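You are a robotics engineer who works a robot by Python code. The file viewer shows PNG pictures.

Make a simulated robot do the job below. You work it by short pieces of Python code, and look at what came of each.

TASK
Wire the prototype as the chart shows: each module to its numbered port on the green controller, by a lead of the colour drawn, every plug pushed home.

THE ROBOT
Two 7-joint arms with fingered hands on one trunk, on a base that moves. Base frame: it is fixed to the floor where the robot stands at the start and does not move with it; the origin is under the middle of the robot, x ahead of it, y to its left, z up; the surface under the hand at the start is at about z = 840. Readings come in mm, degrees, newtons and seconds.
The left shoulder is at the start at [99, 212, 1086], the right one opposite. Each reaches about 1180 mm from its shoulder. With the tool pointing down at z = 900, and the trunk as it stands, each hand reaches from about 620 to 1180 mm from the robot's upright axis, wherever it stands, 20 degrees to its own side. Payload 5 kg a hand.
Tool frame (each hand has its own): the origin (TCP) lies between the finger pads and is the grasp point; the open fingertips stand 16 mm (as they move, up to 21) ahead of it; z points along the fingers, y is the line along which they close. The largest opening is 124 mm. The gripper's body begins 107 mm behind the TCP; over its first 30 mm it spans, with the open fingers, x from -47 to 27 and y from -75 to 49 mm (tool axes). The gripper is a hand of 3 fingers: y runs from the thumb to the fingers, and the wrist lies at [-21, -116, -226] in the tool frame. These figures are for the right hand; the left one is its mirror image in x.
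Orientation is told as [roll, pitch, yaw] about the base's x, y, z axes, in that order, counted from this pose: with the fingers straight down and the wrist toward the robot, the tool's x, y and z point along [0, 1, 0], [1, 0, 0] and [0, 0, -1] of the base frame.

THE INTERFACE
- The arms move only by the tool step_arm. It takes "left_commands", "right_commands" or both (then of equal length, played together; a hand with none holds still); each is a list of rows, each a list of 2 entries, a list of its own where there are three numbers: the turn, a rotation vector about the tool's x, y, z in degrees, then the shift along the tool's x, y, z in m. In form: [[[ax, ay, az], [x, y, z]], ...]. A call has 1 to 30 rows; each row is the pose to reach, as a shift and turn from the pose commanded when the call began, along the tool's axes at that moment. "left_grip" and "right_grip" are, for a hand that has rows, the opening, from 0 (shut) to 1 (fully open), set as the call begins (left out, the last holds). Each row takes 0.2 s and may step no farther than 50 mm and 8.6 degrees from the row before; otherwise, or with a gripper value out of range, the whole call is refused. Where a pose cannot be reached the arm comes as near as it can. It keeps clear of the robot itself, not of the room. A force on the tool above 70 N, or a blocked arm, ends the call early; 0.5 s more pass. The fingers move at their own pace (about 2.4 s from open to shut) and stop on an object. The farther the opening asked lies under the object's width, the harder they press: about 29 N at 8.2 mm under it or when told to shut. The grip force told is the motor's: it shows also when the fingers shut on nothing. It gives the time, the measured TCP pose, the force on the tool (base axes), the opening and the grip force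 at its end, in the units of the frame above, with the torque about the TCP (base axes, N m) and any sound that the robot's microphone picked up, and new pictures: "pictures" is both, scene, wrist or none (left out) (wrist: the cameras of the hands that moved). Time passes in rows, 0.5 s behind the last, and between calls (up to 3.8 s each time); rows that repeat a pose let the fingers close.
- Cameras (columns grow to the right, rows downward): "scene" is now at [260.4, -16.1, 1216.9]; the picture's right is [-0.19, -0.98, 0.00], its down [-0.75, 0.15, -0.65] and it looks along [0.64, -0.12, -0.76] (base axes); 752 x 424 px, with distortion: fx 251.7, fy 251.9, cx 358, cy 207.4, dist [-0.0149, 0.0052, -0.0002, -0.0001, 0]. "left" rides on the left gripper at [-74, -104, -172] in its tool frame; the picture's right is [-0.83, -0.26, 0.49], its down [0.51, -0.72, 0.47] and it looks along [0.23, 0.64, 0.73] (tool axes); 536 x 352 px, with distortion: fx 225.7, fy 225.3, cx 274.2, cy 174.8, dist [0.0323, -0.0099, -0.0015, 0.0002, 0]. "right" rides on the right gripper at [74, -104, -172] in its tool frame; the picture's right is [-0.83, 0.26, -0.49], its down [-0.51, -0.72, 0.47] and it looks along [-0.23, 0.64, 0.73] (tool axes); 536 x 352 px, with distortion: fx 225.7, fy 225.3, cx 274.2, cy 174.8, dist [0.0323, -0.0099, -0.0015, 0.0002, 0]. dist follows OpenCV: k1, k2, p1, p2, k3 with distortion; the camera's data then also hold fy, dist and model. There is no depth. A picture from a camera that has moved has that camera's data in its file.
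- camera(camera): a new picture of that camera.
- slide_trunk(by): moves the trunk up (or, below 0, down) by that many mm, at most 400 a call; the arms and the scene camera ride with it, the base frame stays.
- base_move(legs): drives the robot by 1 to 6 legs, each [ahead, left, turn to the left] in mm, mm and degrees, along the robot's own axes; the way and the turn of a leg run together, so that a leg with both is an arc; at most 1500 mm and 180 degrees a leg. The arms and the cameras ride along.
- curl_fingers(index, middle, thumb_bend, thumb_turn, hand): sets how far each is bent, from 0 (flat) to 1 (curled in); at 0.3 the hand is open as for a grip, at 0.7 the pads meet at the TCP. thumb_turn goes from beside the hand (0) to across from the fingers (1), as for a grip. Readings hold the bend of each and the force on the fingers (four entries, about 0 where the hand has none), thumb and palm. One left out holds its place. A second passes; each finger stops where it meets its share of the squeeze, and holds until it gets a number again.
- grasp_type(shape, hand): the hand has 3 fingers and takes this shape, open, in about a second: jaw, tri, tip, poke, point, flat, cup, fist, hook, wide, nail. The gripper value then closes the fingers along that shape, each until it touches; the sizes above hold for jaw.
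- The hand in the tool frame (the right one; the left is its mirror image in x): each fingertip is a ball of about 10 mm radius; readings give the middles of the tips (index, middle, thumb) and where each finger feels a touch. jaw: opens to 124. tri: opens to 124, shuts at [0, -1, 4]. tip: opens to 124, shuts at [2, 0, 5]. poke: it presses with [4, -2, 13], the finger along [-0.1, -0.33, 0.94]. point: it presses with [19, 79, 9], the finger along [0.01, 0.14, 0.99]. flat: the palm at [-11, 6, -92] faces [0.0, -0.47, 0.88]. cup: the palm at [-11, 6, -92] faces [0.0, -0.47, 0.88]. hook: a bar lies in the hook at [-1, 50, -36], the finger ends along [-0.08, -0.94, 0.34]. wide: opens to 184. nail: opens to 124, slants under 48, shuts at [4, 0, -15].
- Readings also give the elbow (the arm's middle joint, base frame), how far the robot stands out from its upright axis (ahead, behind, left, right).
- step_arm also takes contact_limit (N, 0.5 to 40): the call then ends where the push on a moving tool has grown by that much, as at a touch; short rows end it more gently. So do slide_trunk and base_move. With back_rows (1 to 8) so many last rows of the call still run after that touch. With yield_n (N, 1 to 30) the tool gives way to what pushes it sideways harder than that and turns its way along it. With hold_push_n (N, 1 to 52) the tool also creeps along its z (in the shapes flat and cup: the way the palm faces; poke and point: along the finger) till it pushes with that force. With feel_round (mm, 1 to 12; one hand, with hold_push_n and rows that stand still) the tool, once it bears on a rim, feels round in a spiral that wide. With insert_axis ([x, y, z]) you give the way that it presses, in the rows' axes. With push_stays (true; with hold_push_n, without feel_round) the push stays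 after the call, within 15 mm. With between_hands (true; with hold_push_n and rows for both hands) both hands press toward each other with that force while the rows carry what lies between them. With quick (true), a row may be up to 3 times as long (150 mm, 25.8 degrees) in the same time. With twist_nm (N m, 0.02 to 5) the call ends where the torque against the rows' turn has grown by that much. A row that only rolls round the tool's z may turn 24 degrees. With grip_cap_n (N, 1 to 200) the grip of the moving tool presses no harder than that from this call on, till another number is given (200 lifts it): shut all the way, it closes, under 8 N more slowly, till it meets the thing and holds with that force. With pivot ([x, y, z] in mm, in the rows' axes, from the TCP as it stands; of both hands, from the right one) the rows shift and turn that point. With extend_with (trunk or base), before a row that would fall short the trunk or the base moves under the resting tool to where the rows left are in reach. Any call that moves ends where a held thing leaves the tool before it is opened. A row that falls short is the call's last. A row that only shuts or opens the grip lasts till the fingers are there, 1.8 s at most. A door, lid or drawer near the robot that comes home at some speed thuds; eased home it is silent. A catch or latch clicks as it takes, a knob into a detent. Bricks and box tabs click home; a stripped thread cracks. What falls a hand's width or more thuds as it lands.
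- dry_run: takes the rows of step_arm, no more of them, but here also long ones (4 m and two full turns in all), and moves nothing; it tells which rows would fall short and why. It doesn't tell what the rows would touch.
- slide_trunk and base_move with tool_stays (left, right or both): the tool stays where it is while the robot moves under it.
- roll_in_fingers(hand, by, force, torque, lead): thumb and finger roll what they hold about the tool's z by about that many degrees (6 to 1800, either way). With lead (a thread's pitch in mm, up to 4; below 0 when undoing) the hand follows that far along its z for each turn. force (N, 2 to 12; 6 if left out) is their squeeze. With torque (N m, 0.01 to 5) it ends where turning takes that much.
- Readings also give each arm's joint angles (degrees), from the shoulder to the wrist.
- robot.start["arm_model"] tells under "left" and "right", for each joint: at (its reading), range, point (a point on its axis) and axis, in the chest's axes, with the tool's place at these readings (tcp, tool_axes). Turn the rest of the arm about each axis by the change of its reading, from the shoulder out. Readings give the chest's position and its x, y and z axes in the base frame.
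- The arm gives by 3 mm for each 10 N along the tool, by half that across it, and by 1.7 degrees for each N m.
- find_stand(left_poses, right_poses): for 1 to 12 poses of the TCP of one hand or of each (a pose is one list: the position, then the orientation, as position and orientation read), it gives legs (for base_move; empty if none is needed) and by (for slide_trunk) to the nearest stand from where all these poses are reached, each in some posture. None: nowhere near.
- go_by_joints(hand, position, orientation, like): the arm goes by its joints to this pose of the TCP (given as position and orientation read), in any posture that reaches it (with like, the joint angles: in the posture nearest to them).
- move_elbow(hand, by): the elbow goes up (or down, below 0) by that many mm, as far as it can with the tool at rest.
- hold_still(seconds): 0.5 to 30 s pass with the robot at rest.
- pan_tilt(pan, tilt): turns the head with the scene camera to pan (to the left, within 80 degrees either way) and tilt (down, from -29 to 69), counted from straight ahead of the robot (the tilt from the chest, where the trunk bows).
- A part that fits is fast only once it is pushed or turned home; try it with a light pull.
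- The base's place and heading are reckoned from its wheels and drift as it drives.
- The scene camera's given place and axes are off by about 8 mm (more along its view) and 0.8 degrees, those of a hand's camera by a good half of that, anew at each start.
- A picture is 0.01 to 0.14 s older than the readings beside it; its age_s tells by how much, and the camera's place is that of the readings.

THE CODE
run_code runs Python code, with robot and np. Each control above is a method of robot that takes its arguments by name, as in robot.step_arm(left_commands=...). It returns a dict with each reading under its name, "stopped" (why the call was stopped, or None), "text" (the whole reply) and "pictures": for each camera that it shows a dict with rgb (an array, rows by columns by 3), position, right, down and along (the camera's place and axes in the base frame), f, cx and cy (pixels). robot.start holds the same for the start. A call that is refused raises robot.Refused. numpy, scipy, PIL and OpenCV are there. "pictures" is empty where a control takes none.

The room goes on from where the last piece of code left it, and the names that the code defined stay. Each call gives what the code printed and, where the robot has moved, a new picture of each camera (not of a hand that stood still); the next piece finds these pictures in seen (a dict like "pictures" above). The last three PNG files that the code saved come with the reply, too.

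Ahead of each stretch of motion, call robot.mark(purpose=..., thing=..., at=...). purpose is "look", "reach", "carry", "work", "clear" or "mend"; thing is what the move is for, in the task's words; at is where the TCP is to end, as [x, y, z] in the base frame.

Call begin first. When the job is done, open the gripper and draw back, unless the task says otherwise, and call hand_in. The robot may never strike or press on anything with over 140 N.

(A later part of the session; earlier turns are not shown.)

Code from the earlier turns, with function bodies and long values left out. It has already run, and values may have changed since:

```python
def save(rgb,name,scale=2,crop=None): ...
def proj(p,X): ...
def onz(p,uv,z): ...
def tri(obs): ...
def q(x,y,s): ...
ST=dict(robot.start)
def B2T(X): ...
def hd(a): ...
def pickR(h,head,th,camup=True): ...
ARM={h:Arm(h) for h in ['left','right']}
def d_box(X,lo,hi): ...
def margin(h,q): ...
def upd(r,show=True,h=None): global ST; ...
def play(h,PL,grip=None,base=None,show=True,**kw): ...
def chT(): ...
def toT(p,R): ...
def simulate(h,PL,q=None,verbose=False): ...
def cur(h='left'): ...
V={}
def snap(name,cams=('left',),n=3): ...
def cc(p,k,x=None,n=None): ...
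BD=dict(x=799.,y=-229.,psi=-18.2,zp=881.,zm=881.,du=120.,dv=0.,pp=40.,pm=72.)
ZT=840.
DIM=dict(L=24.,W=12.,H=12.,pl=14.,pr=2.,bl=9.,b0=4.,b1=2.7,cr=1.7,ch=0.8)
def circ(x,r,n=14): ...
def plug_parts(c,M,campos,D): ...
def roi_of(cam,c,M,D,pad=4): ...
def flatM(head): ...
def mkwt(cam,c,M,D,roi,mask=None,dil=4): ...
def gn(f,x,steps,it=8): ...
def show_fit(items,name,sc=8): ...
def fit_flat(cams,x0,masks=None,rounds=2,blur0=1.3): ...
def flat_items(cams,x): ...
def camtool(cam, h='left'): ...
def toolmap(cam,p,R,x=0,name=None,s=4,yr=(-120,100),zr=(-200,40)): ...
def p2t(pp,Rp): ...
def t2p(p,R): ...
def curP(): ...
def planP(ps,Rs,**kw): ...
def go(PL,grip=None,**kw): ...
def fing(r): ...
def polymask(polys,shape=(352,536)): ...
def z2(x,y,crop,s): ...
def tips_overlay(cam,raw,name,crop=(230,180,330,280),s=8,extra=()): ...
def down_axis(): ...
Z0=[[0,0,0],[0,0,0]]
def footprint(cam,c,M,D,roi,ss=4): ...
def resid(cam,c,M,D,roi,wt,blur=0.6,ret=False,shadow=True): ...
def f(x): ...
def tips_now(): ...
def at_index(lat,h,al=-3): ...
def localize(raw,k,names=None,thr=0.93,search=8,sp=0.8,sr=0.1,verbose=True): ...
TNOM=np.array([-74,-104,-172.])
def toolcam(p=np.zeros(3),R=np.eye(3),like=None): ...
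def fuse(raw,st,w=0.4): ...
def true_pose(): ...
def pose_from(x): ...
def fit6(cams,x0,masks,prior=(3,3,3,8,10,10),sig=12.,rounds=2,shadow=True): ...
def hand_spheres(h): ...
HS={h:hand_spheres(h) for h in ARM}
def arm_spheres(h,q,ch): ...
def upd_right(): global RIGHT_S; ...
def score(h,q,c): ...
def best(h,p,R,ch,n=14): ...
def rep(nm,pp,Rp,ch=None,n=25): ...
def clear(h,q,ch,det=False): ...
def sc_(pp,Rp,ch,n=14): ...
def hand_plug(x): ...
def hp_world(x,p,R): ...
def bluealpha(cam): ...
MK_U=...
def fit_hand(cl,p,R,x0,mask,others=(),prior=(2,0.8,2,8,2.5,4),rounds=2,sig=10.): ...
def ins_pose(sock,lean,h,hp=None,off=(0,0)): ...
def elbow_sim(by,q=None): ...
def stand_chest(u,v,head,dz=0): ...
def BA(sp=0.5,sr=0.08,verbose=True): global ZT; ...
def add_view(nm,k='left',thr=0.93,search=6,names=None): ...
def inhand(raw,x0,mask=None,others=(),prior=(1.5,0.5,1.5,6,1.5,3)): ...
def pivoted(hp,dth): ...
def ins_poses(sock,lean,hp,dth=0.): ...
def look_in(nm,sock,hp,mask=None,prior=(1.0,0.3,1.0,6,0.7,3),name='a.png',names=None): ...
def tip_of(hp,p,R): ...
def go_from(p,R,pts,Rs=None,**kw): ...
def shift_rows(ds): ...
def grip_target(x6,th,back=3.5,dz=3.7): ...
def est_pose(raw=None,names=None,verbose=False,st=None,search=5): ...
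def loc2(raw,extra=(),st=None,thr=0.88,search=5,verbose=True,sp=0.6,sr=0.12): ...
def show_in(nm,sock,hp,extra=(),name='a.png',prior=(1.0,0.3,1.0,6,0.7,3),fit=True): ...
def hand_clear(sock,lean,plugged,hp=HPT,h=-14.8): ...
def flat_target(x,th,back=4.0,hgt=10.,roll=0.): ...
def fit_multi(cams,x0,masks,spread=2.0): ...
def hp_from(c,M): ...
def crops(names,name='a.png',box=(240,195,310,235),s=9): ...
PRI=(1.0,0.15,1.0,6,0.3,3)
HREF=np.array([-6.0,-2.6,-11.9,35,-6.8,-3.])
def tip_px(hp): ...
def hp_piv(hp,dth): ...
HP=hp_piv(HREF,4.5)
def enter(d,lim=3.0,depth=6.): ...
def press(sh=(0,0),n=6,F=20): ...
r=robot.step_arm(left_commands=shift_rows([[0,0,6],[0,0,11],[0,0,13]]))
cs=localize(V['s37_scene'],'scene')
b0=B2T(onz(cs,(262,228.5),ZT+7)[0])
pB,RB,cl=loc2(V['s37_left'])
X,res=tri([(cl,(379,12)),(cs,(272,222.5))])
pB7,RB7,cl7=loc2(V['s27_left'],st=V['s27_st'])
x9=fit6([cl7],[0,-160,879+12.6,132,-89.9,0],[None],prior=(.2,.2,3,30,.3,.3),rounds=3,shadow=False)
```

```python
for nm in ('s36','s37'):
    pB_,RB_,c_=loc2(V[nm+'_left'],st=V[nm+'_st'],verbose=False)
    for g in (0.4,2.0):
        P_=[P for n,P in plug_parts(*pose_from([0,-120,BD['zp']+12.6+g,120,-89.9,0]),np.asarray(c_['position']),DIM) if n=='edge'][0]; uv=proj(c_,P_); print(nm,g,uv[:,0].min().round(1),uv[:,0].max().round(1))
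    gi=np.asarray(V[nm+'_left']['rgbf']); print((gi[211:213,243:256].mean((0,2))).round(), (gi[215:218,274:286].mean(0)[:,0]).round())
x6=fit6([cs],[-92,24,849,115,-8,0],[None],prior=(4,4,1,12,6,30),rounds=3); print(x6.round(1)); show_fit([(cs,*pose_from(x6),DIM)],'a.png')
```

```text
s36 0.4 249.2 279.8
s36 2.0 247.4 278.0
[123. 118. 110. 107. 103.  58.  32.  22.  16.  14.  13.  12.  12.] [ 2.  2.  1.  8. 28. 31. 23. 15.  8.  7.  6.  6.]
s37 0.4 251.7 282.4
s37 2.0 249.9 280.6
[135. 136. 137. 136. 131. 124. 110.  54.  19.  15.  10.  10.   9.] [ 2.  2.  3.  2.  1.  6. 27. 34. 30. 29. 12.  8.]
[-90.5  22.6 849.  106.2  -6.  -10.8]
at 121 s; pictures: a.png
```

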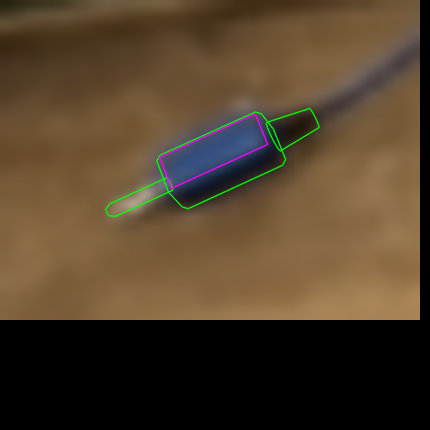

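```python
PLUGGED=['p9','m8']
for hh in (115,122,130,138):
    for th in (20,30):
        Rp=pickR('left',hh,th,True); P=np.array([x6[0],x6[1],ZT+16])-hd(x6[3])*4
        rep('h%d th%d'%(hh,th),P,Rp,n=10)
Rp=pickR('left',128,26,True); P=np.array([x6[0],x6[1],ZT+16])-hd(x6[3])*4
p0,R0_=curP(); Ph=P-38*Rp[:,2]
PL=planP([p0,p0-45*R0_[:,2]+[0,0,8],np.array([-45,-40,965.]),Ph-30*Rp[:,2],Ph],[R0_,R0_,Rp,Rp],ts=[0,0.15,0.85,1])
qq=simulate('left',PL,verbose=True)
simulate('left',planP([Ph,P],[Rp,Rp])+planP([P,P+28*hd(205)],[Rp,Rp])+planP([P+28*hd(205),P+28*hd(205)-[0,0,6]],[Rp,pickR('left',122,32,True)]),qq,verbose=True)
```

```text
h115 th20 31 q[123, 33, -110, 91, 128, -93, -92] {'table': 60, 'boxes': 1}
h115 th30 31 q[115, 31, -99, 87, 122, -106, -82] {'table': 55, 'boxes': 1, 'feat': 62}
h122 th20 33 q[100, 36, -75, 91, 113, -108, -77] {'table': 60, 'boxes': 3}
h122 th30 31 q[118, 32, -104, 87, 127, -101, -80] {'table': 55, 'boxes': 1, 'feat': 67}
h130 th20 35 q[101, 38, -77, 92, 115, -102, -73] {'table': 60, 'boxes': 5}
h130 th30 31 q[116, 34, -101, 87, 128, -98, -74] {'table': 55, 'boxes': 1}
h138 th20 36 q[136, 34, -129, 93, -34, 74, 92] {'table': 60, 'boxes': 6}
h138 th30 31 q[104, 37, -83, 87, -59, 102, 116] {'table': 55, 'boxes': 1}
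0 [  -3. -117.  903.] [  92.   43.  -65.   97.  130.  -66. -132.] 0.0 {'chart': 120, 'table': 74, 'wall': 353, 'boxes': 18, 'feat': 107, 'plugs': 36, 'self': 420, 'rarm': 500}
1 [-13. -98. 921.] [  94.   46.  -66.   99.  130.  -68. -128.] 0.0 {'chart': 113, 'table': 102, 'wall': 359, 'boxes': 37, 'feat': 118, 'plugs': 58, 'self': 412, 'rarm': 504}
2 [-19. -87. 928.] [  98.   46.  -68.   99.  129.  -70. -120.] 0.0 {'chart': 106, 'table': 128, 'wall': 355, 'boxes': 47, 'feat': 125, 'plugs': 70, 'self': 404, 'rarm': 504}
3 [-25. -77. 935.] [ 102.   45.  -71.   99.  128.  -74. -113.] 0.0 {'chart': 100, 'table': 141, 'wall': 351, 'boxes': 55, 'feat': 133, 'plugs': 83, 'self': 398, 'rarm': 503}
4 [-31. -67. 939.] [ 105.   45.  -73.   98.  127.  -77. -106.] 0.0 {'chart': 95, 'table': 152, 'wall': 345, 'boxes': 62, 'feat': 140, 'plugs': 94, 'self': 394, 'rarm': 501}
5 [-37. -58. 941.] [ 108.   44.  -75.   97.  126.  -81. -100.] 0.0 {'chart': 91, 'table': 159, 'wall': 339, 'boxes': 66, 'feat': 148, 'plugs': 104, 'self': 392, 'rarm': 499}
6 [-43. -48. 941.] [110.  42. -78.  96. 126. -85. -95.] 0.0 {'chart': 89, 'table': 161, 'wall': 333, 'boxes': 67, 'feat': 154, 'plugs': 113, 'self': 390, 'rarm': 497}
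7 [-49. -39. 937.] [112.  41. -80.  95. 126. -88. -90.] 0.0 {'chart': 88, 'table': 159, 'wall': 326, 'boxes': 64, 'feat': 160, 'plugs': 117, 'self': 389, 'rarm': 494}
8 [-55. -30. 930.] [113.  39. -82.  93. 126. -92. -85.] 0.0 {'chart': 90, 'table': 154, 'wall': 319, 'boxes': 58, 'feat': 164, 'plugs': 116, 'self': 388, 'rarm': 491}
9 [-61. -22. 921.] [114.  38. -85.  92. 126. -95. -81.] 0.0 {'chart': 94, 'table': 144, 'wall': 312, 'boxes': 50, 'feat': 164, 'plugs': 115, 'self': 387, 'rarm': 488}
10 [-67. -14. 912.] [114.  36. -88.  90. 126. -99. -77.] 0.0 {'chart': 99, 'table': 132, 'wall': 305, 'boxes': 41, 'feat': 150, 'plugs': 115, 'self': 385, 'rarm': 485}
11 [-72.  -6. 902.] [ 115.   34.  -90.   87.  126. -102.  -74.] 0.0 {'chart': 105, 'table': 120, 'wall': 297, 'boxes': 32, 'feat': 127, 'plugs': 109, 'self': 384, 'rarm': 481}
12 [-79.   2. 887.] [ 114.   34.  -91.   87.  126. -102.  -73.] 0.0 {'chart': 113, 'table': 104, 'wall': 299, 'boxes': 17, 'feat': 111, 'plugs': 105, 'self': 386, 'rarm': 481}
13 [-82.   7. 875.] [ 113.   35.  -92.   88.  125. -102.  -73.] 0.0 {'chart': 118, 'table': 91, 'wall': 303, 'boxes': 7, 'feat': 104, 'plugs': 105, 'self': 388, 'rarm': 482}
n 14 q_end [ 113.   35.  -92.   88.  125. -102.  -73.] elbowT [-200.  333. 1121.] err 0.0 margin 13 {'chart': 88, 'table': 74, 'wall': 297, 'boxes': 7, 'feat': 104, 'plugs': 36, 'self': 384, 'rarm': 481}
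0 [-88.  14. 858.] [ 112.   35.  -92.   88.  124. -101.  -74.] 0.0 {'chart': 125, 'table': 74, 'wall': 309, 'boxes': 0, 'feat': 94, 'plugs': 108, 'self': 392, 'rarm': 484}
1 [-93.  20. 841.] [ 111.   36.  -93.   89.  123. -100.  -75.] 0.0 {'chart': 133, 'table': 57, 'wall': 314, 'boxes': 3, 'feat': 81, 'plugs': 113, 'self': 395, 'rarm': 485}
2 [-105.   14.  841.] [111.  36. -93.  91. 123. -99. -74.] 0.0 {'chart': 121, 'table': 57, 'wall': 326, 'boxes': 6, 'feat': 86, 'plugs': 114, 'self': 394, 'rarm': 486}
3 [-118.    8.  841.] [111.  37. -93.  93. 123. -98. -72.] 0.0 {'chart': 109, 'table': 57, 'wall': 339, 'boxes': 14, 'feat': 92, 'plugs': 113, 'self': 392, 'rarm': 487}
4 [-118.    9.  838.] [ 111.   35.  -94.   92.  123. -101.  -73.] 0.0 {'chart': 109, 'table': 53, 'wall': 334, 'boxes': 10, 'feat': 77, 'plugs': 104, 'self': 390, 'rarm': 483}
5 [-119.   10.  836.] [ 111.   33.  -95.   90.  123. -104.  -73.] 0.0 {'chart': 109, 'table': 48, 'wall': 331, 'boxes': 7, 'feat': 63, 'plugs': 92, 'self': 387, 'rarm': 479}
n 6 q_end [ 111.   33.  -95.   90.  123. -104.  -73.] elbowT [-196.  320. 1102.] err 0.0 margin 11 {'chart': 109, 'table': 48, 'wall': 309, 'boxes': 0, 'feat': 63, 'plugs': 92, 'self': 387, 'rarm': 479}
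at 121 s; pictures: none, as the robot has not moved
```

```python
def hand_boxes(P,Rp):
    p,R=p2t(P,Rp); X=p+HS['left'][:,:3]@R.T; r=HS['left'][:,3]
    d1=d_box(X,[-37,-185,840],[25,185,879])-r; d2=d_box(X,[-44,-340,840],[185,345,ZT+9])-r; d3=d_box(X,[82,-320,840],[175,320,879])-r
    return 'ctl %d(%d) board %d(%d) mod %d(%d)'%(d1.min(),d1.argmin(),d2.min(),d2.argmin(),d3.min(),d3.argmin())
for hh in (125,132,140):
    for th in (10,18,26):
        Rp=pickR('left',hh,th,True); print(hh,th,[hand_boxes(P+[0,0,dz],Rp) for dz in (0,15,30)])
```

```text
125 10 ['ctl 5(3) board 5(3) mod 109(13)', 'ctl 5(3) board 18(3) mod 113(5)', 'ctl 10(3) board 32(3) mod 119(5)']
125 18 ['ctl 4(3) board 4(3) mod 96(13)', 'ctl 4(3) board 17(3) mod 109(5)', 'ctl 10(3) board 31(3) mod 115(5)']
125 26 ['ctl 3(5) board 3(3) mod 81(13)', 'ctl 4(3) board 17(3) mod 95(13)', 'ctl 9(3) board 31(3) mod 109(13)']
132 10 ['ctl 8(3) board 7(3) mod 109(13)', 'ctl 8(3) board 19(3) mod 116(5)', 'ctl 13(3) board 33(3) mod 121(5)']
132 18 ['ctl 6(5) board 6(3) mod 96(13)', 'ctl 7(3) board 18(3) mod 109(12)', 'ctl 12(3) board 32(3) mod 117(5)']
132 26 ['ctl 3(5) board 5(3) mod 80(13)', 'ctl 7(3) board 18(3) mod 94(13)', 'ctl 11(3) board 32(3) mod 108(12)']
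140 10 ['ctl 10(5) board 10(3) mod 111(13)', 'ctl 12(3) board 21(3) mod 120(5)', 'ctl 16(3) board 34(3) mod 125(5)']
140 18 ['ctl 7(5) board 9(3) mod 97(13)', 'ctl 11(3) board 20(3) mod 109(12)', 'ctl 15(3) board 33(3) mod 120(5)']
140 26 ['ctl 3(5) board 8(3) mod 80(13)', 'ctl 10(3) board 19(3) mod 94(13)', 'ctl 14(3) board 33(3) mod 107(12)']
at 121 s; pictures: none, as the robot has not moved
```

```python
Rp=pickR('left',137,14,True); P=np.array([x6[0],x6[1],ZT+16])-hd(x6[3])*4
Ph=P+[0,0,34]
PL=planP([p0,p0-45*R0_[:,2]+[0,0,8],np.array([-55,-30,960.]),Ph+[3,-5,30],Ph],[R0_,R0_,Rp,Rp],ts=[0,0.15,0.85,1])
qq=simulate('left',PL)
robot.mark(purpose='clear',thing='blue plug in port 8',at=PL[2][0].tolist())
r=robot.step_arm(left_commands=[Z0],left_grip=21/124); upd(r,True,'left')
raw=snap('s38',('left',),3)
PLUGGED=['p9','m8','p8']
robot.mark(purpose='reach',thing='free plug of the blue lead in port 8',at=PL[-1][0].tolist())
r=go(PL); fing(r)
snap('s39',('left','scene','right'),3); save(V['s39_left']['rgb'],'a.png',2.5); save(V['s39_right']['rgb'],'b.png',10,(90,180,220,270)); save(V['s39_scene']['rgb'],'c.png',10,(230,150,350,250))
```

```text
n 13 q_end [111.  44. -87.  97. 123. -90. -73.] elbowT [-245.  396. 1114.] err 0.0 margin 25 {'chart': 95, 'table': 73, 'wall': 339, 'boxes': 17, 'feat': 107, 'plugs': 35, 'self': 384, 'rarm': 499}
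left t 123.8 p [762.4, -354.2, 888.9] o [53.1, -6.5, -170.8] F [0.4, 0.1, 0.5] w 22.1 g 0.2 q [91.2, 41.8, -65.9, 95.0, 129.1, -65.5, -132.9] elb [653.3, 221.4, 1003.4]
  | left joints allow a turn about the tool's z of: [90.0, -140.0]
left t 126.7 p [718.9, -187.2, 877.2] o [-14.2, -1.7, -147.2] F [0.4, 0.2, 0.8] w 22.1 g 0.0 q [110.4, 43.6, -86.4, 96.6, 122.6, -90.0, -72.6] elb [685.3, 221.3, 1112.1]
  | left joints allow a turn about the tool's z of: [110.0, -240.0]
   tips [[-5.2, 19.9, -15.2], [13.1, -4.0, -57.4], [-2.9, -21.2, -15.5]] ff [0.0, 0.0, 0.0, 0.0, 0.1, 0.1] T [0.01, 0.01, -0.02] {}
at 127 s; pictures: scene, left, a.png, b.png, c.png
```

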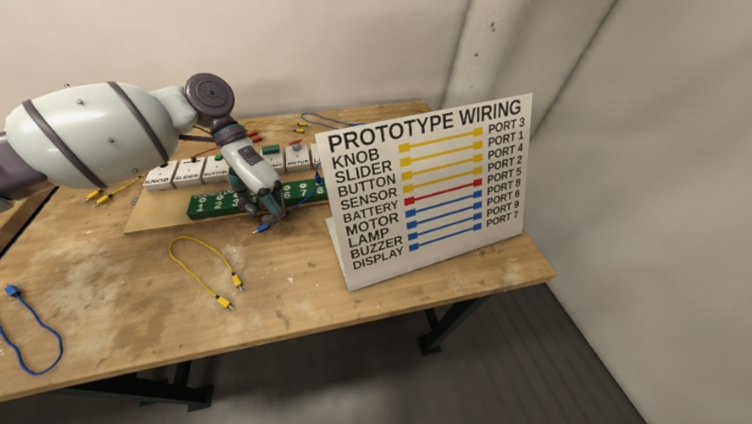

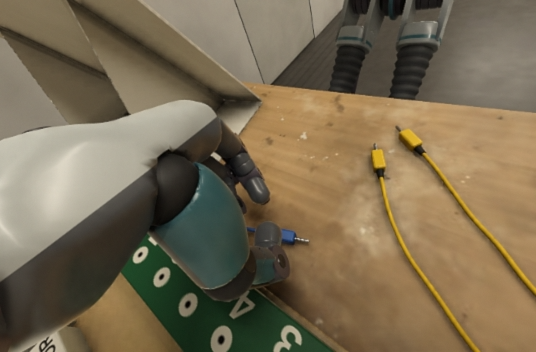

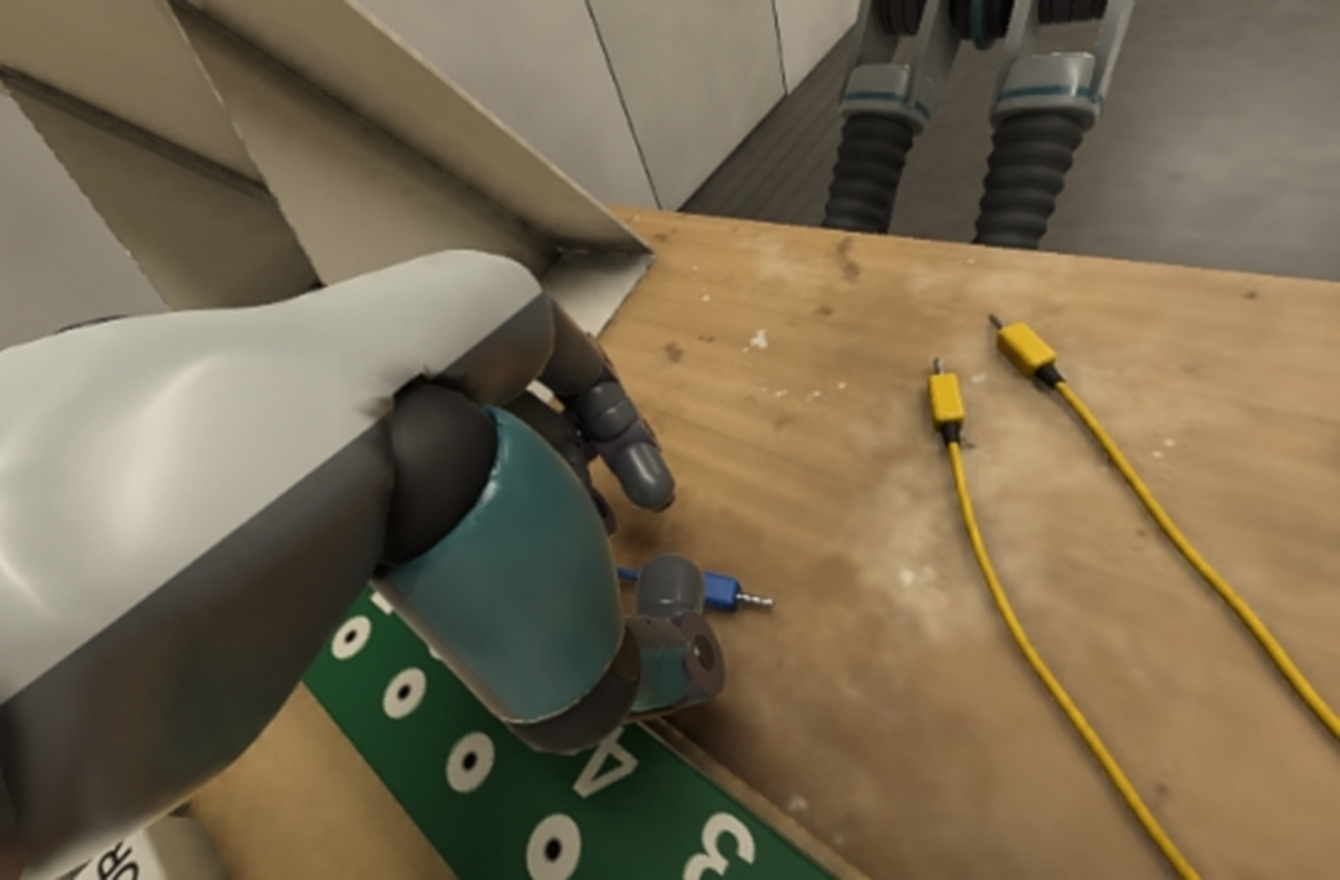

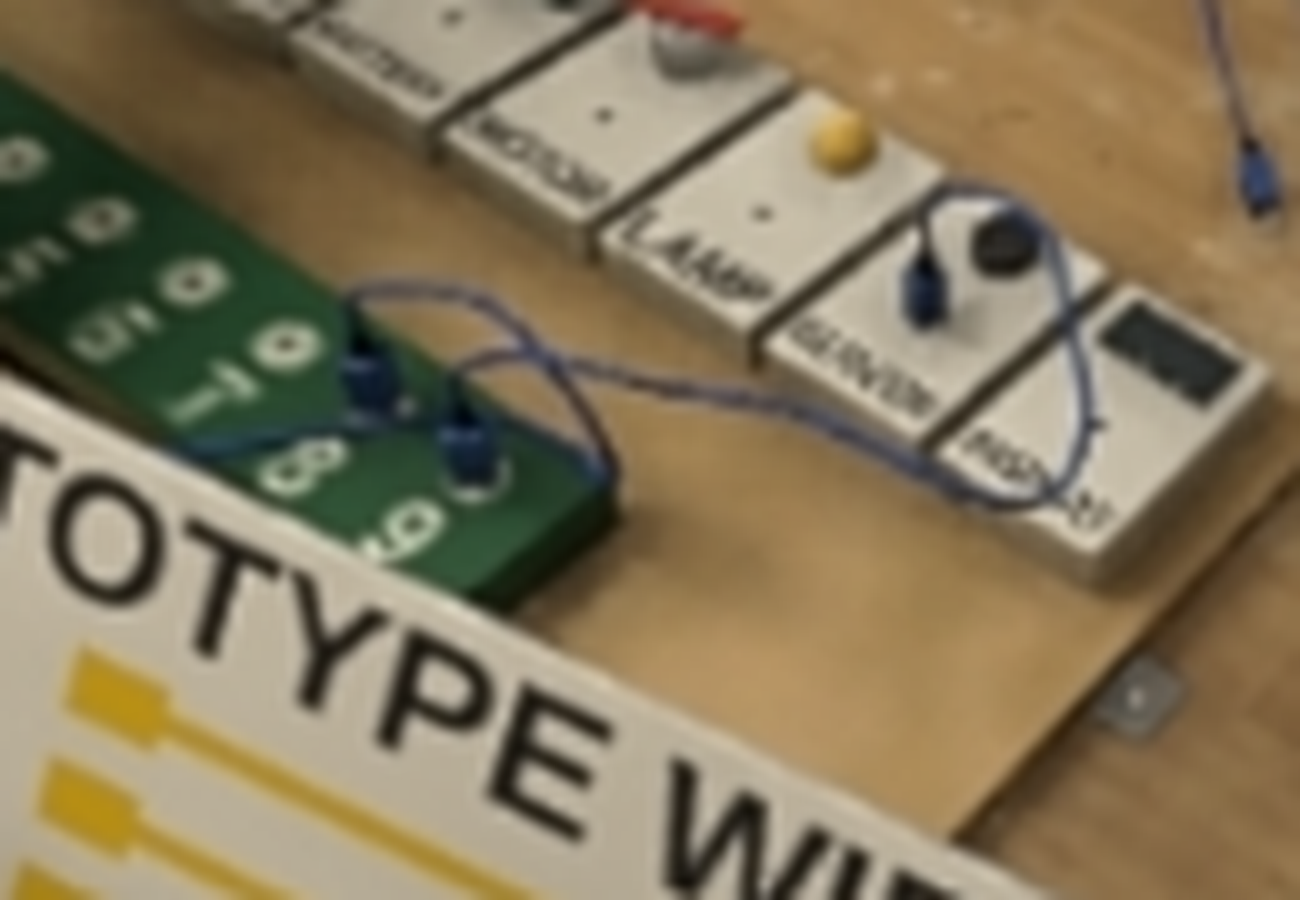

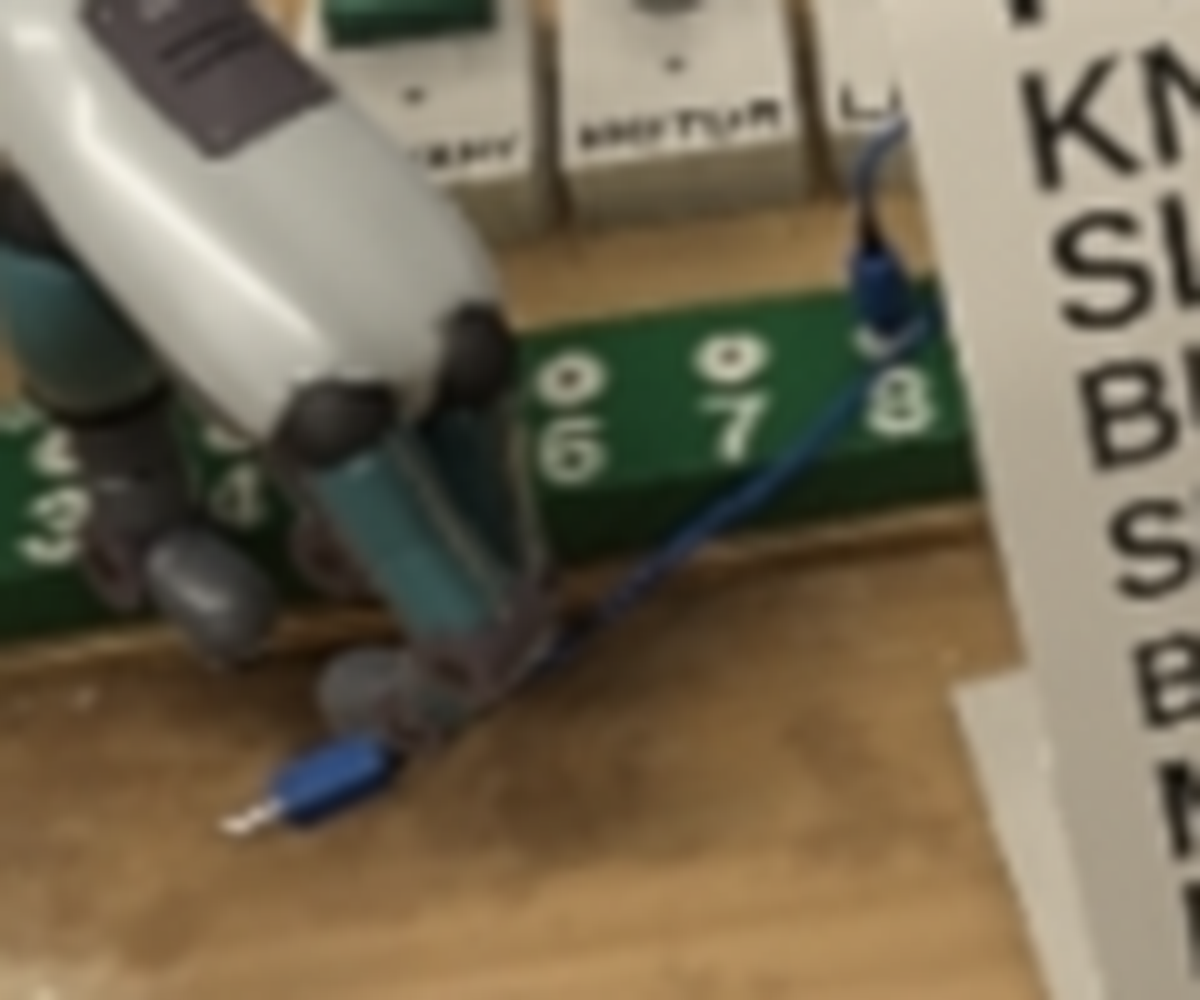

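```python
pB,RB,cl=loc2(V['s39_left']); cs=localize(V['s39_scene'],'scene'); S=2.5
MK_H=polymask([[q(635,620,S),q(634,580,S),q(650,552,S),q(690,552,S),q(707,580,S),q(706,625,S)],[q(595,440,S),q(625,495,S),q(650,512,S),q(676,495,S),q(670,450,S),q(640,400,S)],[q(560,450,S),q(622,540,S),q(628,700,S),q(500,700,S)]])
ms=polymask([[z2(310,740,(230,150),10),z2(320,640,(230,150),10),z2(560,600,(230,150),10),z2(440,760,(230,150),10),z2(385,738,(230,150),10)]],shape=(424,752))
x6=fit6([cl,cs],x6,[MK_H,ms],prior=(4,4,1,12,6,30),rounds=3); print(x6.round(1)); show_fit([(c_,*pose_from(x6),DIM) for c_ in (cl,cs)],'a.png')
```

```text
n [ 0.45  0.66 -0.24 -0.09  0.06 -0.04] {'p5': [-0.1, -0.3], 'p6': [-0.0, -0.0], 'p7': [-0.0, 0.1]}
scene ['p1', 'p6', 'p7', 'm1', 'm2', 'm3'] n [-0.19  0.08  0.2  -0.01  0.01  0.  ] rms 0.06
[-89.9  22.5 848.7 109.4  -3.9   1.9]
at 127 s; pictures: a.png
```

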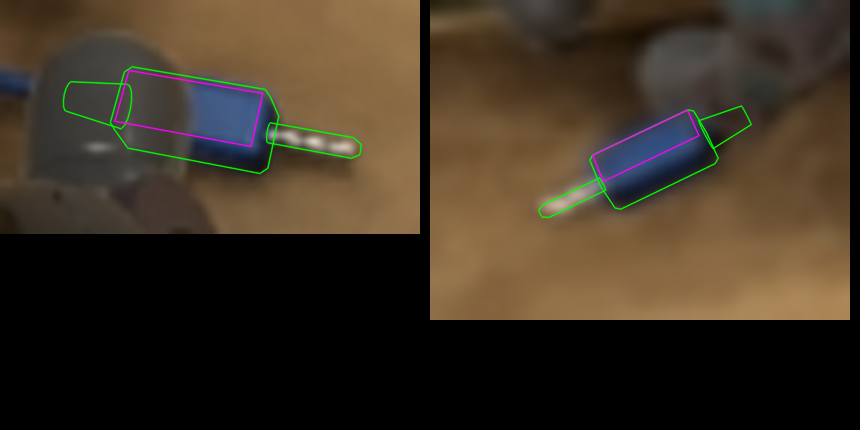

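```python
Rp=pickR('left',135,14,True); P=np.array([x6[0],x6[1],ZT+15])-hd(x6[3])*4.5+1.5*hd(200); print(hand_boxes(P,Rp))
p0,R0_=t2p(*toT(pB,RB)); R2=pickR('left',128,26,True); P2=P+28*hd(203)
PL=planP([p0,P+[0,0,12],P],[R0_,Rp,Rp],ts=[0,0.6,1],step=14,e1=False)+planP([P,P2],[Rp,Rp,R2],ts=[0,0.3,1],step=8,e0=False)
r=play('left',PL,base=(pB,RB),contact_limit=4); fing(r)
raw=snap('s40',('left','scene'),3); save(raw['rgb'],'a.png',6,(190,150,350,300))
```

```text
ctl 7(5) board 7(3) mod 103(13)
left t 129.9 p [687.4, -186.0, 840.1] o [-25.7, -0.7, -156.4] F [0.5, 0.3, -0.1] w 22.0 g 0.1 q [109.7, 36.9, -91.3, 93.7, 121.9, -98.4, -71.6] elb [702.3, 167.7, 1099.8]
  | left joints allow a turn about the tool's z of: [100.0, -240.0]
   tips [[-5.2, 19.9, -15.2], [13.1, -4.0, -57.4], [-2.9, -21.2, -15.5]] ff [0.0, 0.0, 0.0, 0.1, 0.1, 0.0] T [0.0, 0.01, 0.0] {}
at 130 s; pictures: scene, left, a.png
```

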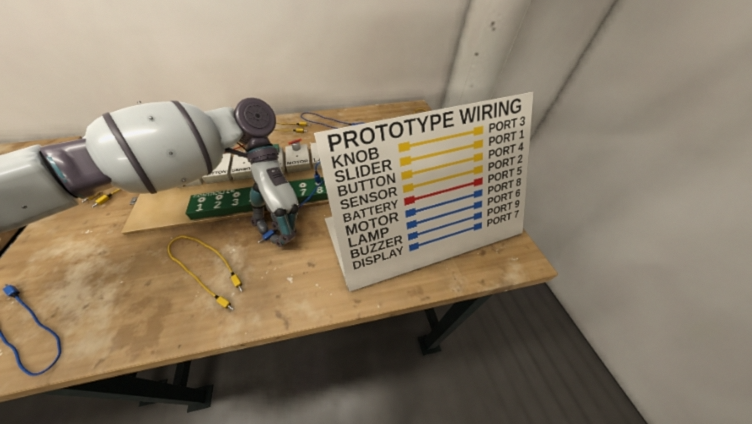

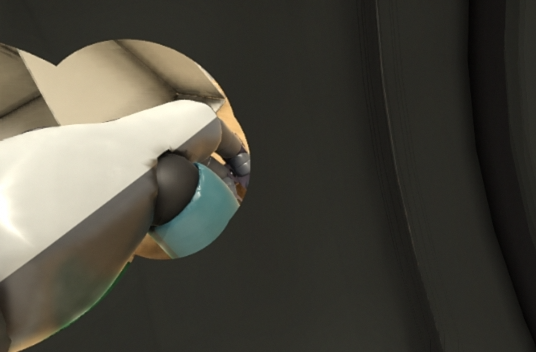

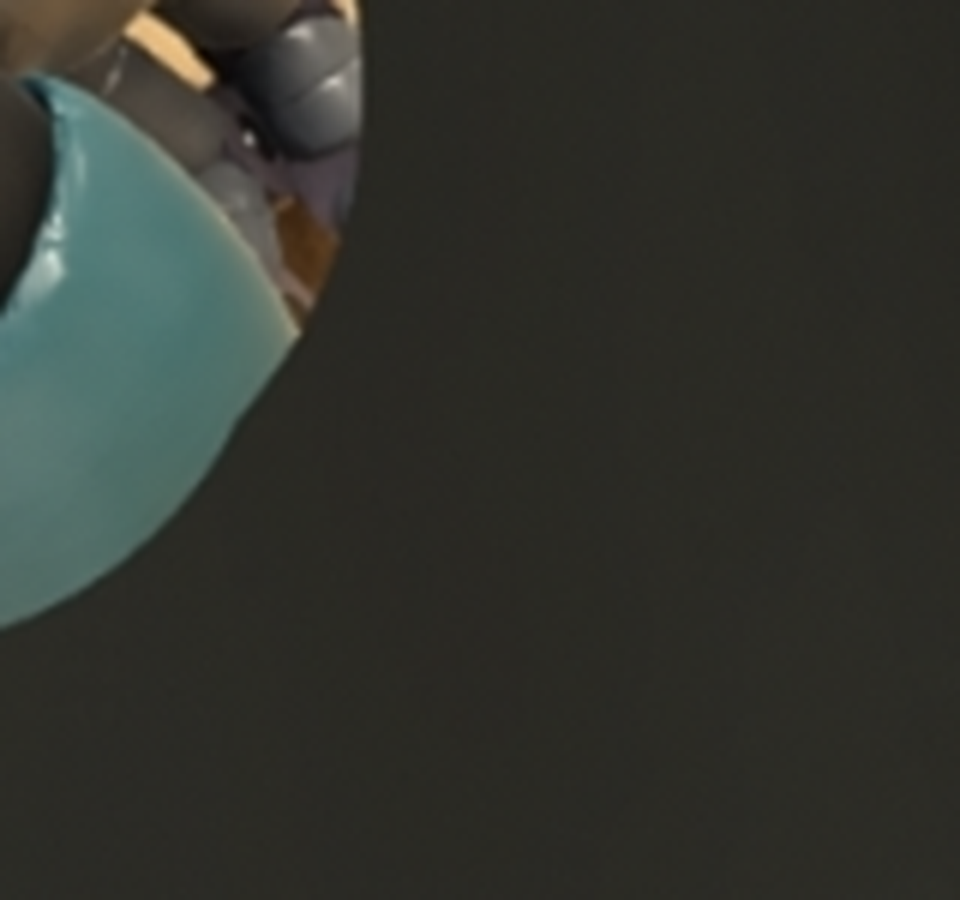

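```python
def cam_gap(q,ch=None):
    ch=ch or chT(); p,R,P,A=ARM['left'].fk(np.array(q,float),ch); c=p+R@TNOM
    ax=A[4]*np.sign(A[4]@(P[3]-P[5])); d=c-P[5]; t=d@ax
    return round(float(np.linalg.norm(d-t*ax))),round(float(t))
for n in ('s21','s22','s23','s28','s30','s39','s40'): print(n,V[n+'_st']['left_joint angles'][4:],cam_gap(V[n+'_st']['left_joint angles']))
save(V['s40_scene']['rgb'],'a.png',14,(240,205,310,260))
cs=localize(V['s40_scene'],'scene'); p0,R0_=t2p(*cur()); print(p0,P2)
```

```text
s21 [122.9, -81.9, -59.6] (69, 86)
s22 [120.7, -78.6, -60.1] (73, 82)
s23 [121.9, -80.4, -59.6] (71, 84)
s28 [138.0, -76.0, -50.0] (82, 73)
s30 [140.0, -80.6, -54.4] (74, 81)
s39 [122.6, -90.0, -72.6] (50, 98)
s40 [121.9, -98.4, -71.6] (36, 104)
scene ['p1', 'p3', 'p7', 'm4'] n [-0.12  0.33  0.38 -0.01  0.01  0.04] rms 0.06
[-117.09383413    6.68898211  855.96569993] [-115.63107699    6.7772867   855.97734455]
at 130 s; pictures: a.png
```

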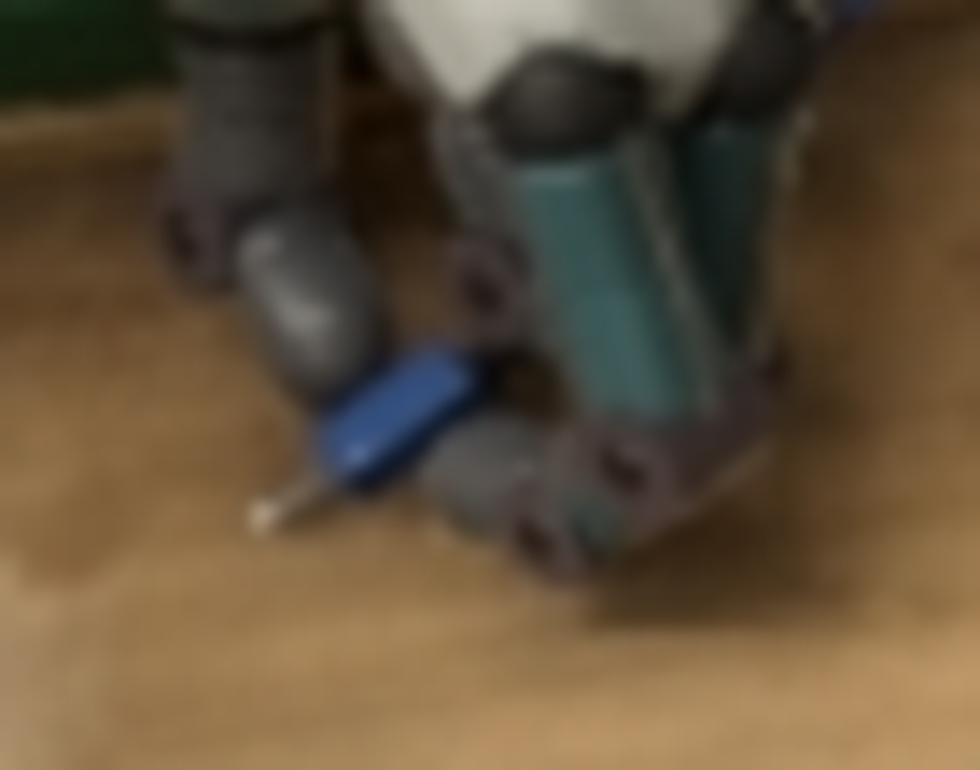

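```python
cr=(240,205); ms=polymask([[z2(*p_,cr,14) for p_ in [(230,230),(270,380),(320,405),(380,350),(380,280),(320,190)]],[z2(*p_,cr,14) for p_ in [(420,460),(470,415),(560,400),(560,540),(460,530)]],[z2(*p_,cr,14) for p_ in [(440,250),(460,335),(520,350),(560,420),(700,420),(600,150)]]],shape=(424,752))
x6=fit6([cs],[-113,14,848,124,-4,0],[ms],prior=(4,4,0.4,12,2,10),rounds=3); print(x6.round(1)); show_fit([(cs,*pose_from(x6),DIM)],'a.png')
for hh,th in ((124,32),(130,32),(140,32),(150,32),(140,26)):
    Rp=pickR('left',hh,th,True); P=np.array([-110,10,851.])
    qq=ARM['left'].ik(*p2t(P,Rp),chT(),np.array(ST['left_joint angles']),50)[0]
    print(hh,th,qq.round(),cam_gap(qq),[(by,cam_gap(elbow_sim(by,qq))[0]) for by in (-80,80,160)])
```

```text
[-108.5   12.8  848.2  123.9   -3.7    6.7]
124 32 [ 110.   33.  -94.   89.  122. -104.  -72.] (26, 107) [(-80, 18), (80, 41), (160, 59)]
130 32 [ 110.   35.  -93.   89.  124. -101.  -69.] (33, 105) [(-80, 26), (80, 46), (160, 61)]
140 32 [109.  38. -92.  90. 126. -96. -63.] (46, 100) [(-80, 40), (80, 55), (160, 67)]
150 32 [108.  41. -91.  92. 127. -90. -57.] (59, 93) [(-80, 54), (80, 66), (160, 74)]
140 26 [109.  40. -90.  93. 124. -93. -65.] (50, 98) [(-80, 40), (80, 61), (160, 73)]
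at 130 s; pictures: a.png
```

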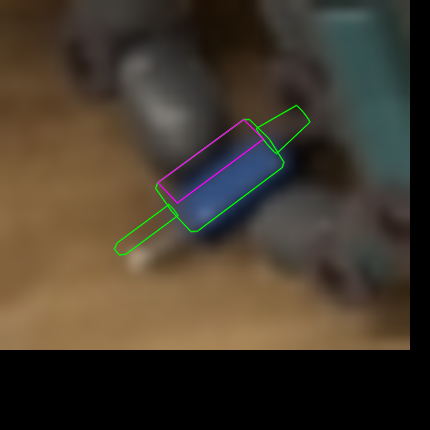

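```python
ctr=B2T(onz(cs,z2(395,412,cr,14),ZT+12.7)[0]); tp=B2T(onz(cs,z2(255,520,cr,14),ZT+5.5)[0]); print(ctr,tp,np.degrees(np.arctan2(*(tp-ctr)[1::-1])),np.linalg.norm((tp-ctr)[:2]))
x6=fit6([cs],[ctr[0],ctr[1],848.2,125,-4,0],[ms],prior=(1.5,1.5,0.3,6,2,5),rounds=1,shadow=False); print(x6.round(1)); show_fit([(cs,*pose_from(x6),DIM)],'a.png')
```

```text
[-115.82182778    8.4947117   853.67734455] [-127.12550044   31.97294614  846.47734455] 115.7086413860549 26.057638193874617
[-115.5    8.1  848.2  124.3   -3.5    1.2]
at 130 s; pictures: a.png
```

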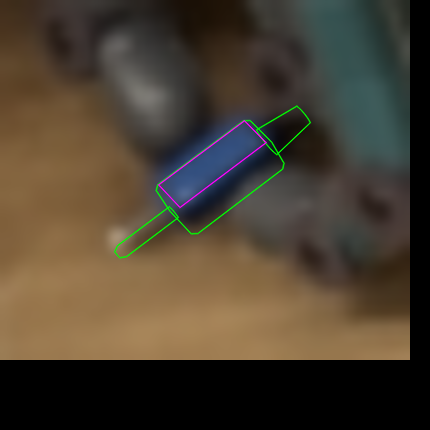

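```python
qe=elbow_sim(170); print(qe.round(),cam_gap(qe),margin('left',qe),{k:int(v) for k,v in clear('left',qe,chT(),True).items()})
qq=ARM['left'].ik(*p2t(np.array([-112,4,851.]),pickR('left',130,32,True)),chT(),qe,50)[0]; print(qq.round(),cam_gap(qq))
r=robot.move_elbow(hand='left',by=170); upd(r,True,'left'); print(cam_gap(ST['left_joint angles']))
raw=snap('s41',('left','scene'),3); save(raw['rgb'],'a.png',6,(190,150,350,300))
```

```text
[ 136.   29. -130.   94.  144.  -80.  -89.] (69, 86) 17.206603800232386 {'chart': 107, 'table': 56, 'wall': 345, 'boxes': 15, 'feat': 98, 'plugs': 77, 'self': 347, 'rarm': 472}
[ 134.   26. -131.   90.  147.  -83.  -86.] (63, 90)
left t 131.7 p [687.8, -187.0, 839.0] o [-25.8, -0.6, -156.2] F [0.6, -0.9, 0.7] w 22.0 g 0.0 q [134.8, 28.9, -128.8, 93.5, 143.7, -80.2, -88.2] elb [712.9, 108.9, 1262.1]
(68, 86)
at 132 s; pictures: scene, a.png
```

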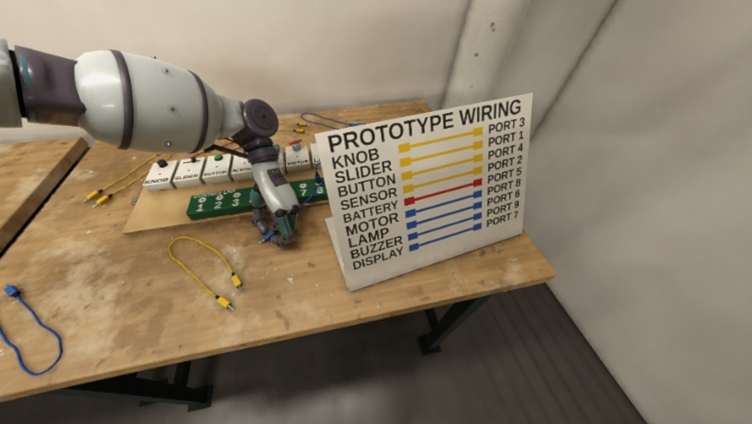

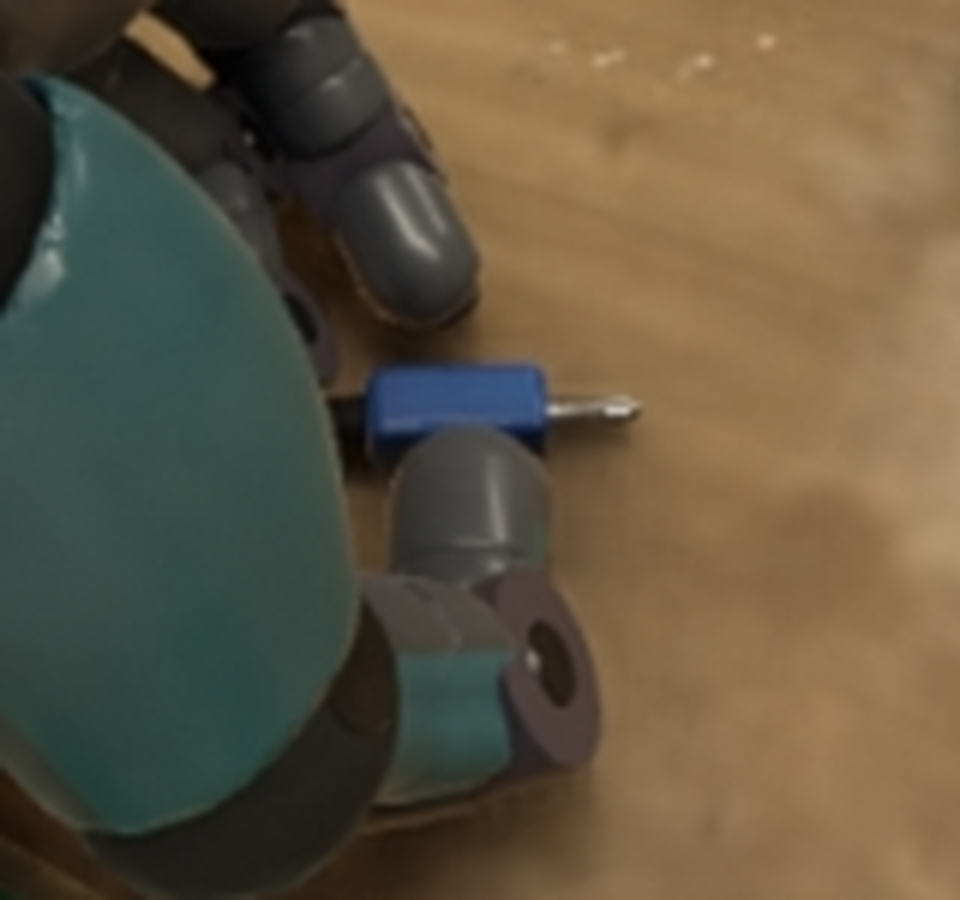

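```python
pB,RB,cl=loc2(raw); cs=localize(V['s41_scene'],'scene'); cr=(190,150)
mk=polymask([[z2(*p_,cr,6) for p_ in [(385,600),(388,480),(430,425),(500,418),(555,480),(555,600)]],[z2(*p_,cr,6) for p_ in [(250,200),(340,330),(335,400),(365,600),(100,600)]],[z2(*p_,cr,6) for p_ in [(335,240),(380,325),(450,338),(488,300),(480,220)]]])
x6=fit6([cl,cs],[-114,9,848.2,122,-3,0],[mk,ms],prior=(2,2,1,6,4,15),rounds=2); print(x6.round(1)); show_fit([(c_,*pose_from(x6),DIM) for c_ in (cl,cs)],'a.png')
p0,R0_=t2p(*toT(pB,RB)); P,Rp=flat_target([x6[0],x6[1],x6[3]+3],33,back=3.3,hgt=10.5); print(P-p0,hand_boxes(P,Rp))
```

```text
no sockets
scene ['p1', 'p3', 'p7', 'm1', 'm2', 'm3', 'm6'] n [ 0.16  0.16 -0.26  0.01  0.02 -0.02] rms 0.08
[-114.8    7.8  849.7  118.1  -10.6   -7.3]
[ 4.69490394 -2.20642631 -4.14130399] ctl 4(5) board 19(3) mod 74(13)
at 132 s; pictures: a.png
```

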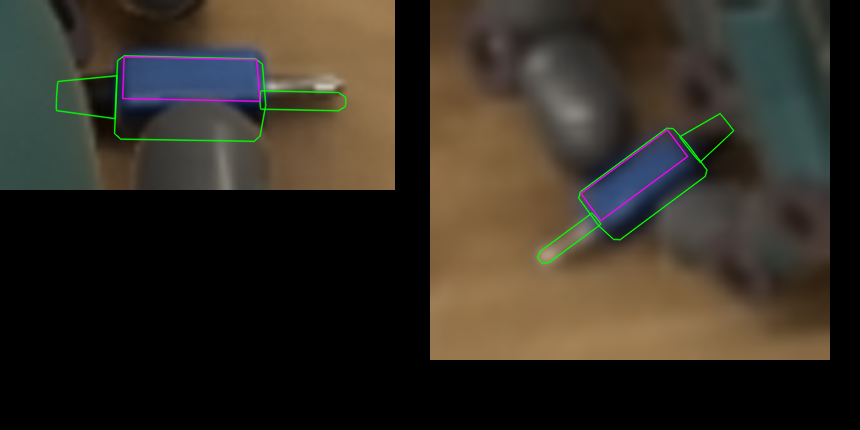

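```python
def chroma(cam,wl=0.2):
    I=np.asarray(cam.get('rgbf',cam['rgb']),float); s=I.sum(2,keepdims=True); o=dict(cam); o['rgbf']=400*(I+4)/(s+12)+wl*np.minimum(s/3,160); return o
x6=fit6([chroma(cl),chroma(cs)],[-115,7.5,848.5,122,-4,0],[mk,ms],prior=(2,2,1,6,4,15),rounds=3,shadow=False,sig=6); print(x6.round(1)); show_fit([(c_,*pose_from(x6),DIM) for c_ in (cl,cs)],'a.png')
P,Rp=flat_target([x6[0],x6[1],x6[3]+3],32,back=3.3,hgt=10.5); print(P-p0,hand_boxes(P,Rp))
```

```text
[-115.7    7.7  852.3  118.6   -7.4   15.5]
[ 3.81192728 -2.22948417 -4.14130399] ctl 5(5) board 20(3) mod 76(13)
at 132 s; pictures: a.png
```

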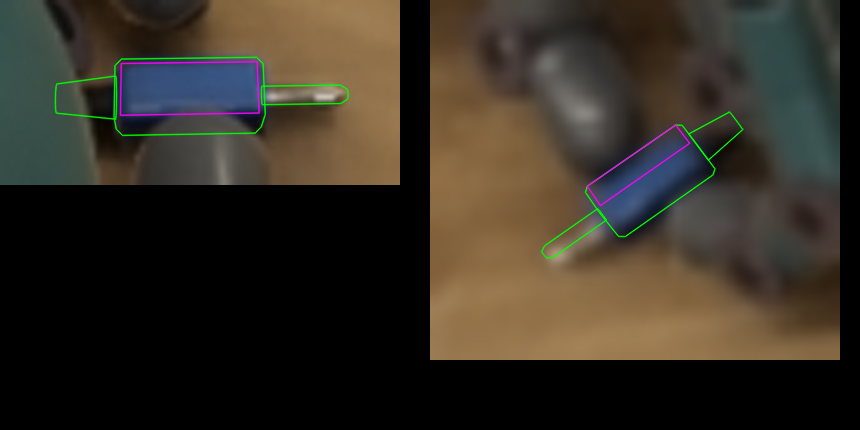

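```python
P,Rp=flat_target([-115.6,7.6,123.5],32,back=3.3,hgt=9.5)
PL=planP([p0,p0+(P-p0)*[1,1,0.3],P],[R0_,Rp,Rp],ts=[0,0.6,1],step=4)
r=play('left',PL,base=(pB,RB),contact_limit=3.5)
def shut(cap=12):
    r=robot.step_arm(left_commands=[Z0]*2,left_grip=0,grip_cap_n=cap,hold_push_n=3,insert_axis=down_axis()); upd(r,True,'left'); fing(r); return r
r=shut()
def inhand2(raw,x0=None,prior=PRI,mask=None):
    x0=HREF if x0 is None else x0
    cam=cc(toolcam(like=raw),'left'); x,it=fit_hand(chroma(cam),np.zeros(3),np.eye(3),x0,MK_U if mask is None else mask,(),prior,sig=5); c_,M_=hand_plug(x); print('in hand',x.round(1),'tip',(c_+27.4*M_[:,0]).round(1)); return x[:6],[(cam,*it[0][1:])]
raw=snap('s42',('left','scene'),3); hp,it=inhand2(raw); show_fit(it,'a.png'); crops(['s30','s42'],'b.png',s=11)
```

```text
left t 133.0 p [689.2, -189.2, 836.9] o [-31.8, -0.8, -160.1] F [0.5, 0.4, 0.6] w 22.3 g 0.0 q [130.7, 26.4, -125.1, 89.6, 140.7, -88.1, -85.6] elb [718.4, 88.8, 1235.1]
STOPPED: stopped in row 2 (left hand): the force on the tool changed by as much as was asked; the commanded pose now lies on the row's line, as far along as the tool got
  | left joints allow a turn about the tool's z of: [100.0, -250.0] | stopped in row 2 (left hand): the force on the tool changed by as much as was asked; the commanded pose now lies on the row's line, as far along as the tool got
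left t 135.0 p [689.6, -189.5, 836.5] o [-31.6, -0.6, -160.2] F [0.5, 0.5, 3.3] w 6.4 g 11.5 q [130.6, 26.4, -125.1, 89.5, 140.6, -88.1, -85.6] elb [720.9, 87.1, 1231.9]
  | left joints allow a turn about the tool's z of: [100.0, -250.0]
   tips [[-6.3, 10.3, -14.1], [13.1, -4.0, -68.6], [-3.0, -15.9, -16.7]] ff [9.9, 0.0, 0.0, 0.0, 12.6, 0.1] T [0.0, -0.07, 0.02] {'left_touch': [[-4.3, 4.3, -12.9], None, [-1.9, -11.0, -12.5]]}
in hand [ -6.3  -2.6 -12.6  38.2  -7.2  10.4] tip [-27.7  -6.    4.2]
at 135 s; pictures: scene, left, a.png, b.png
```

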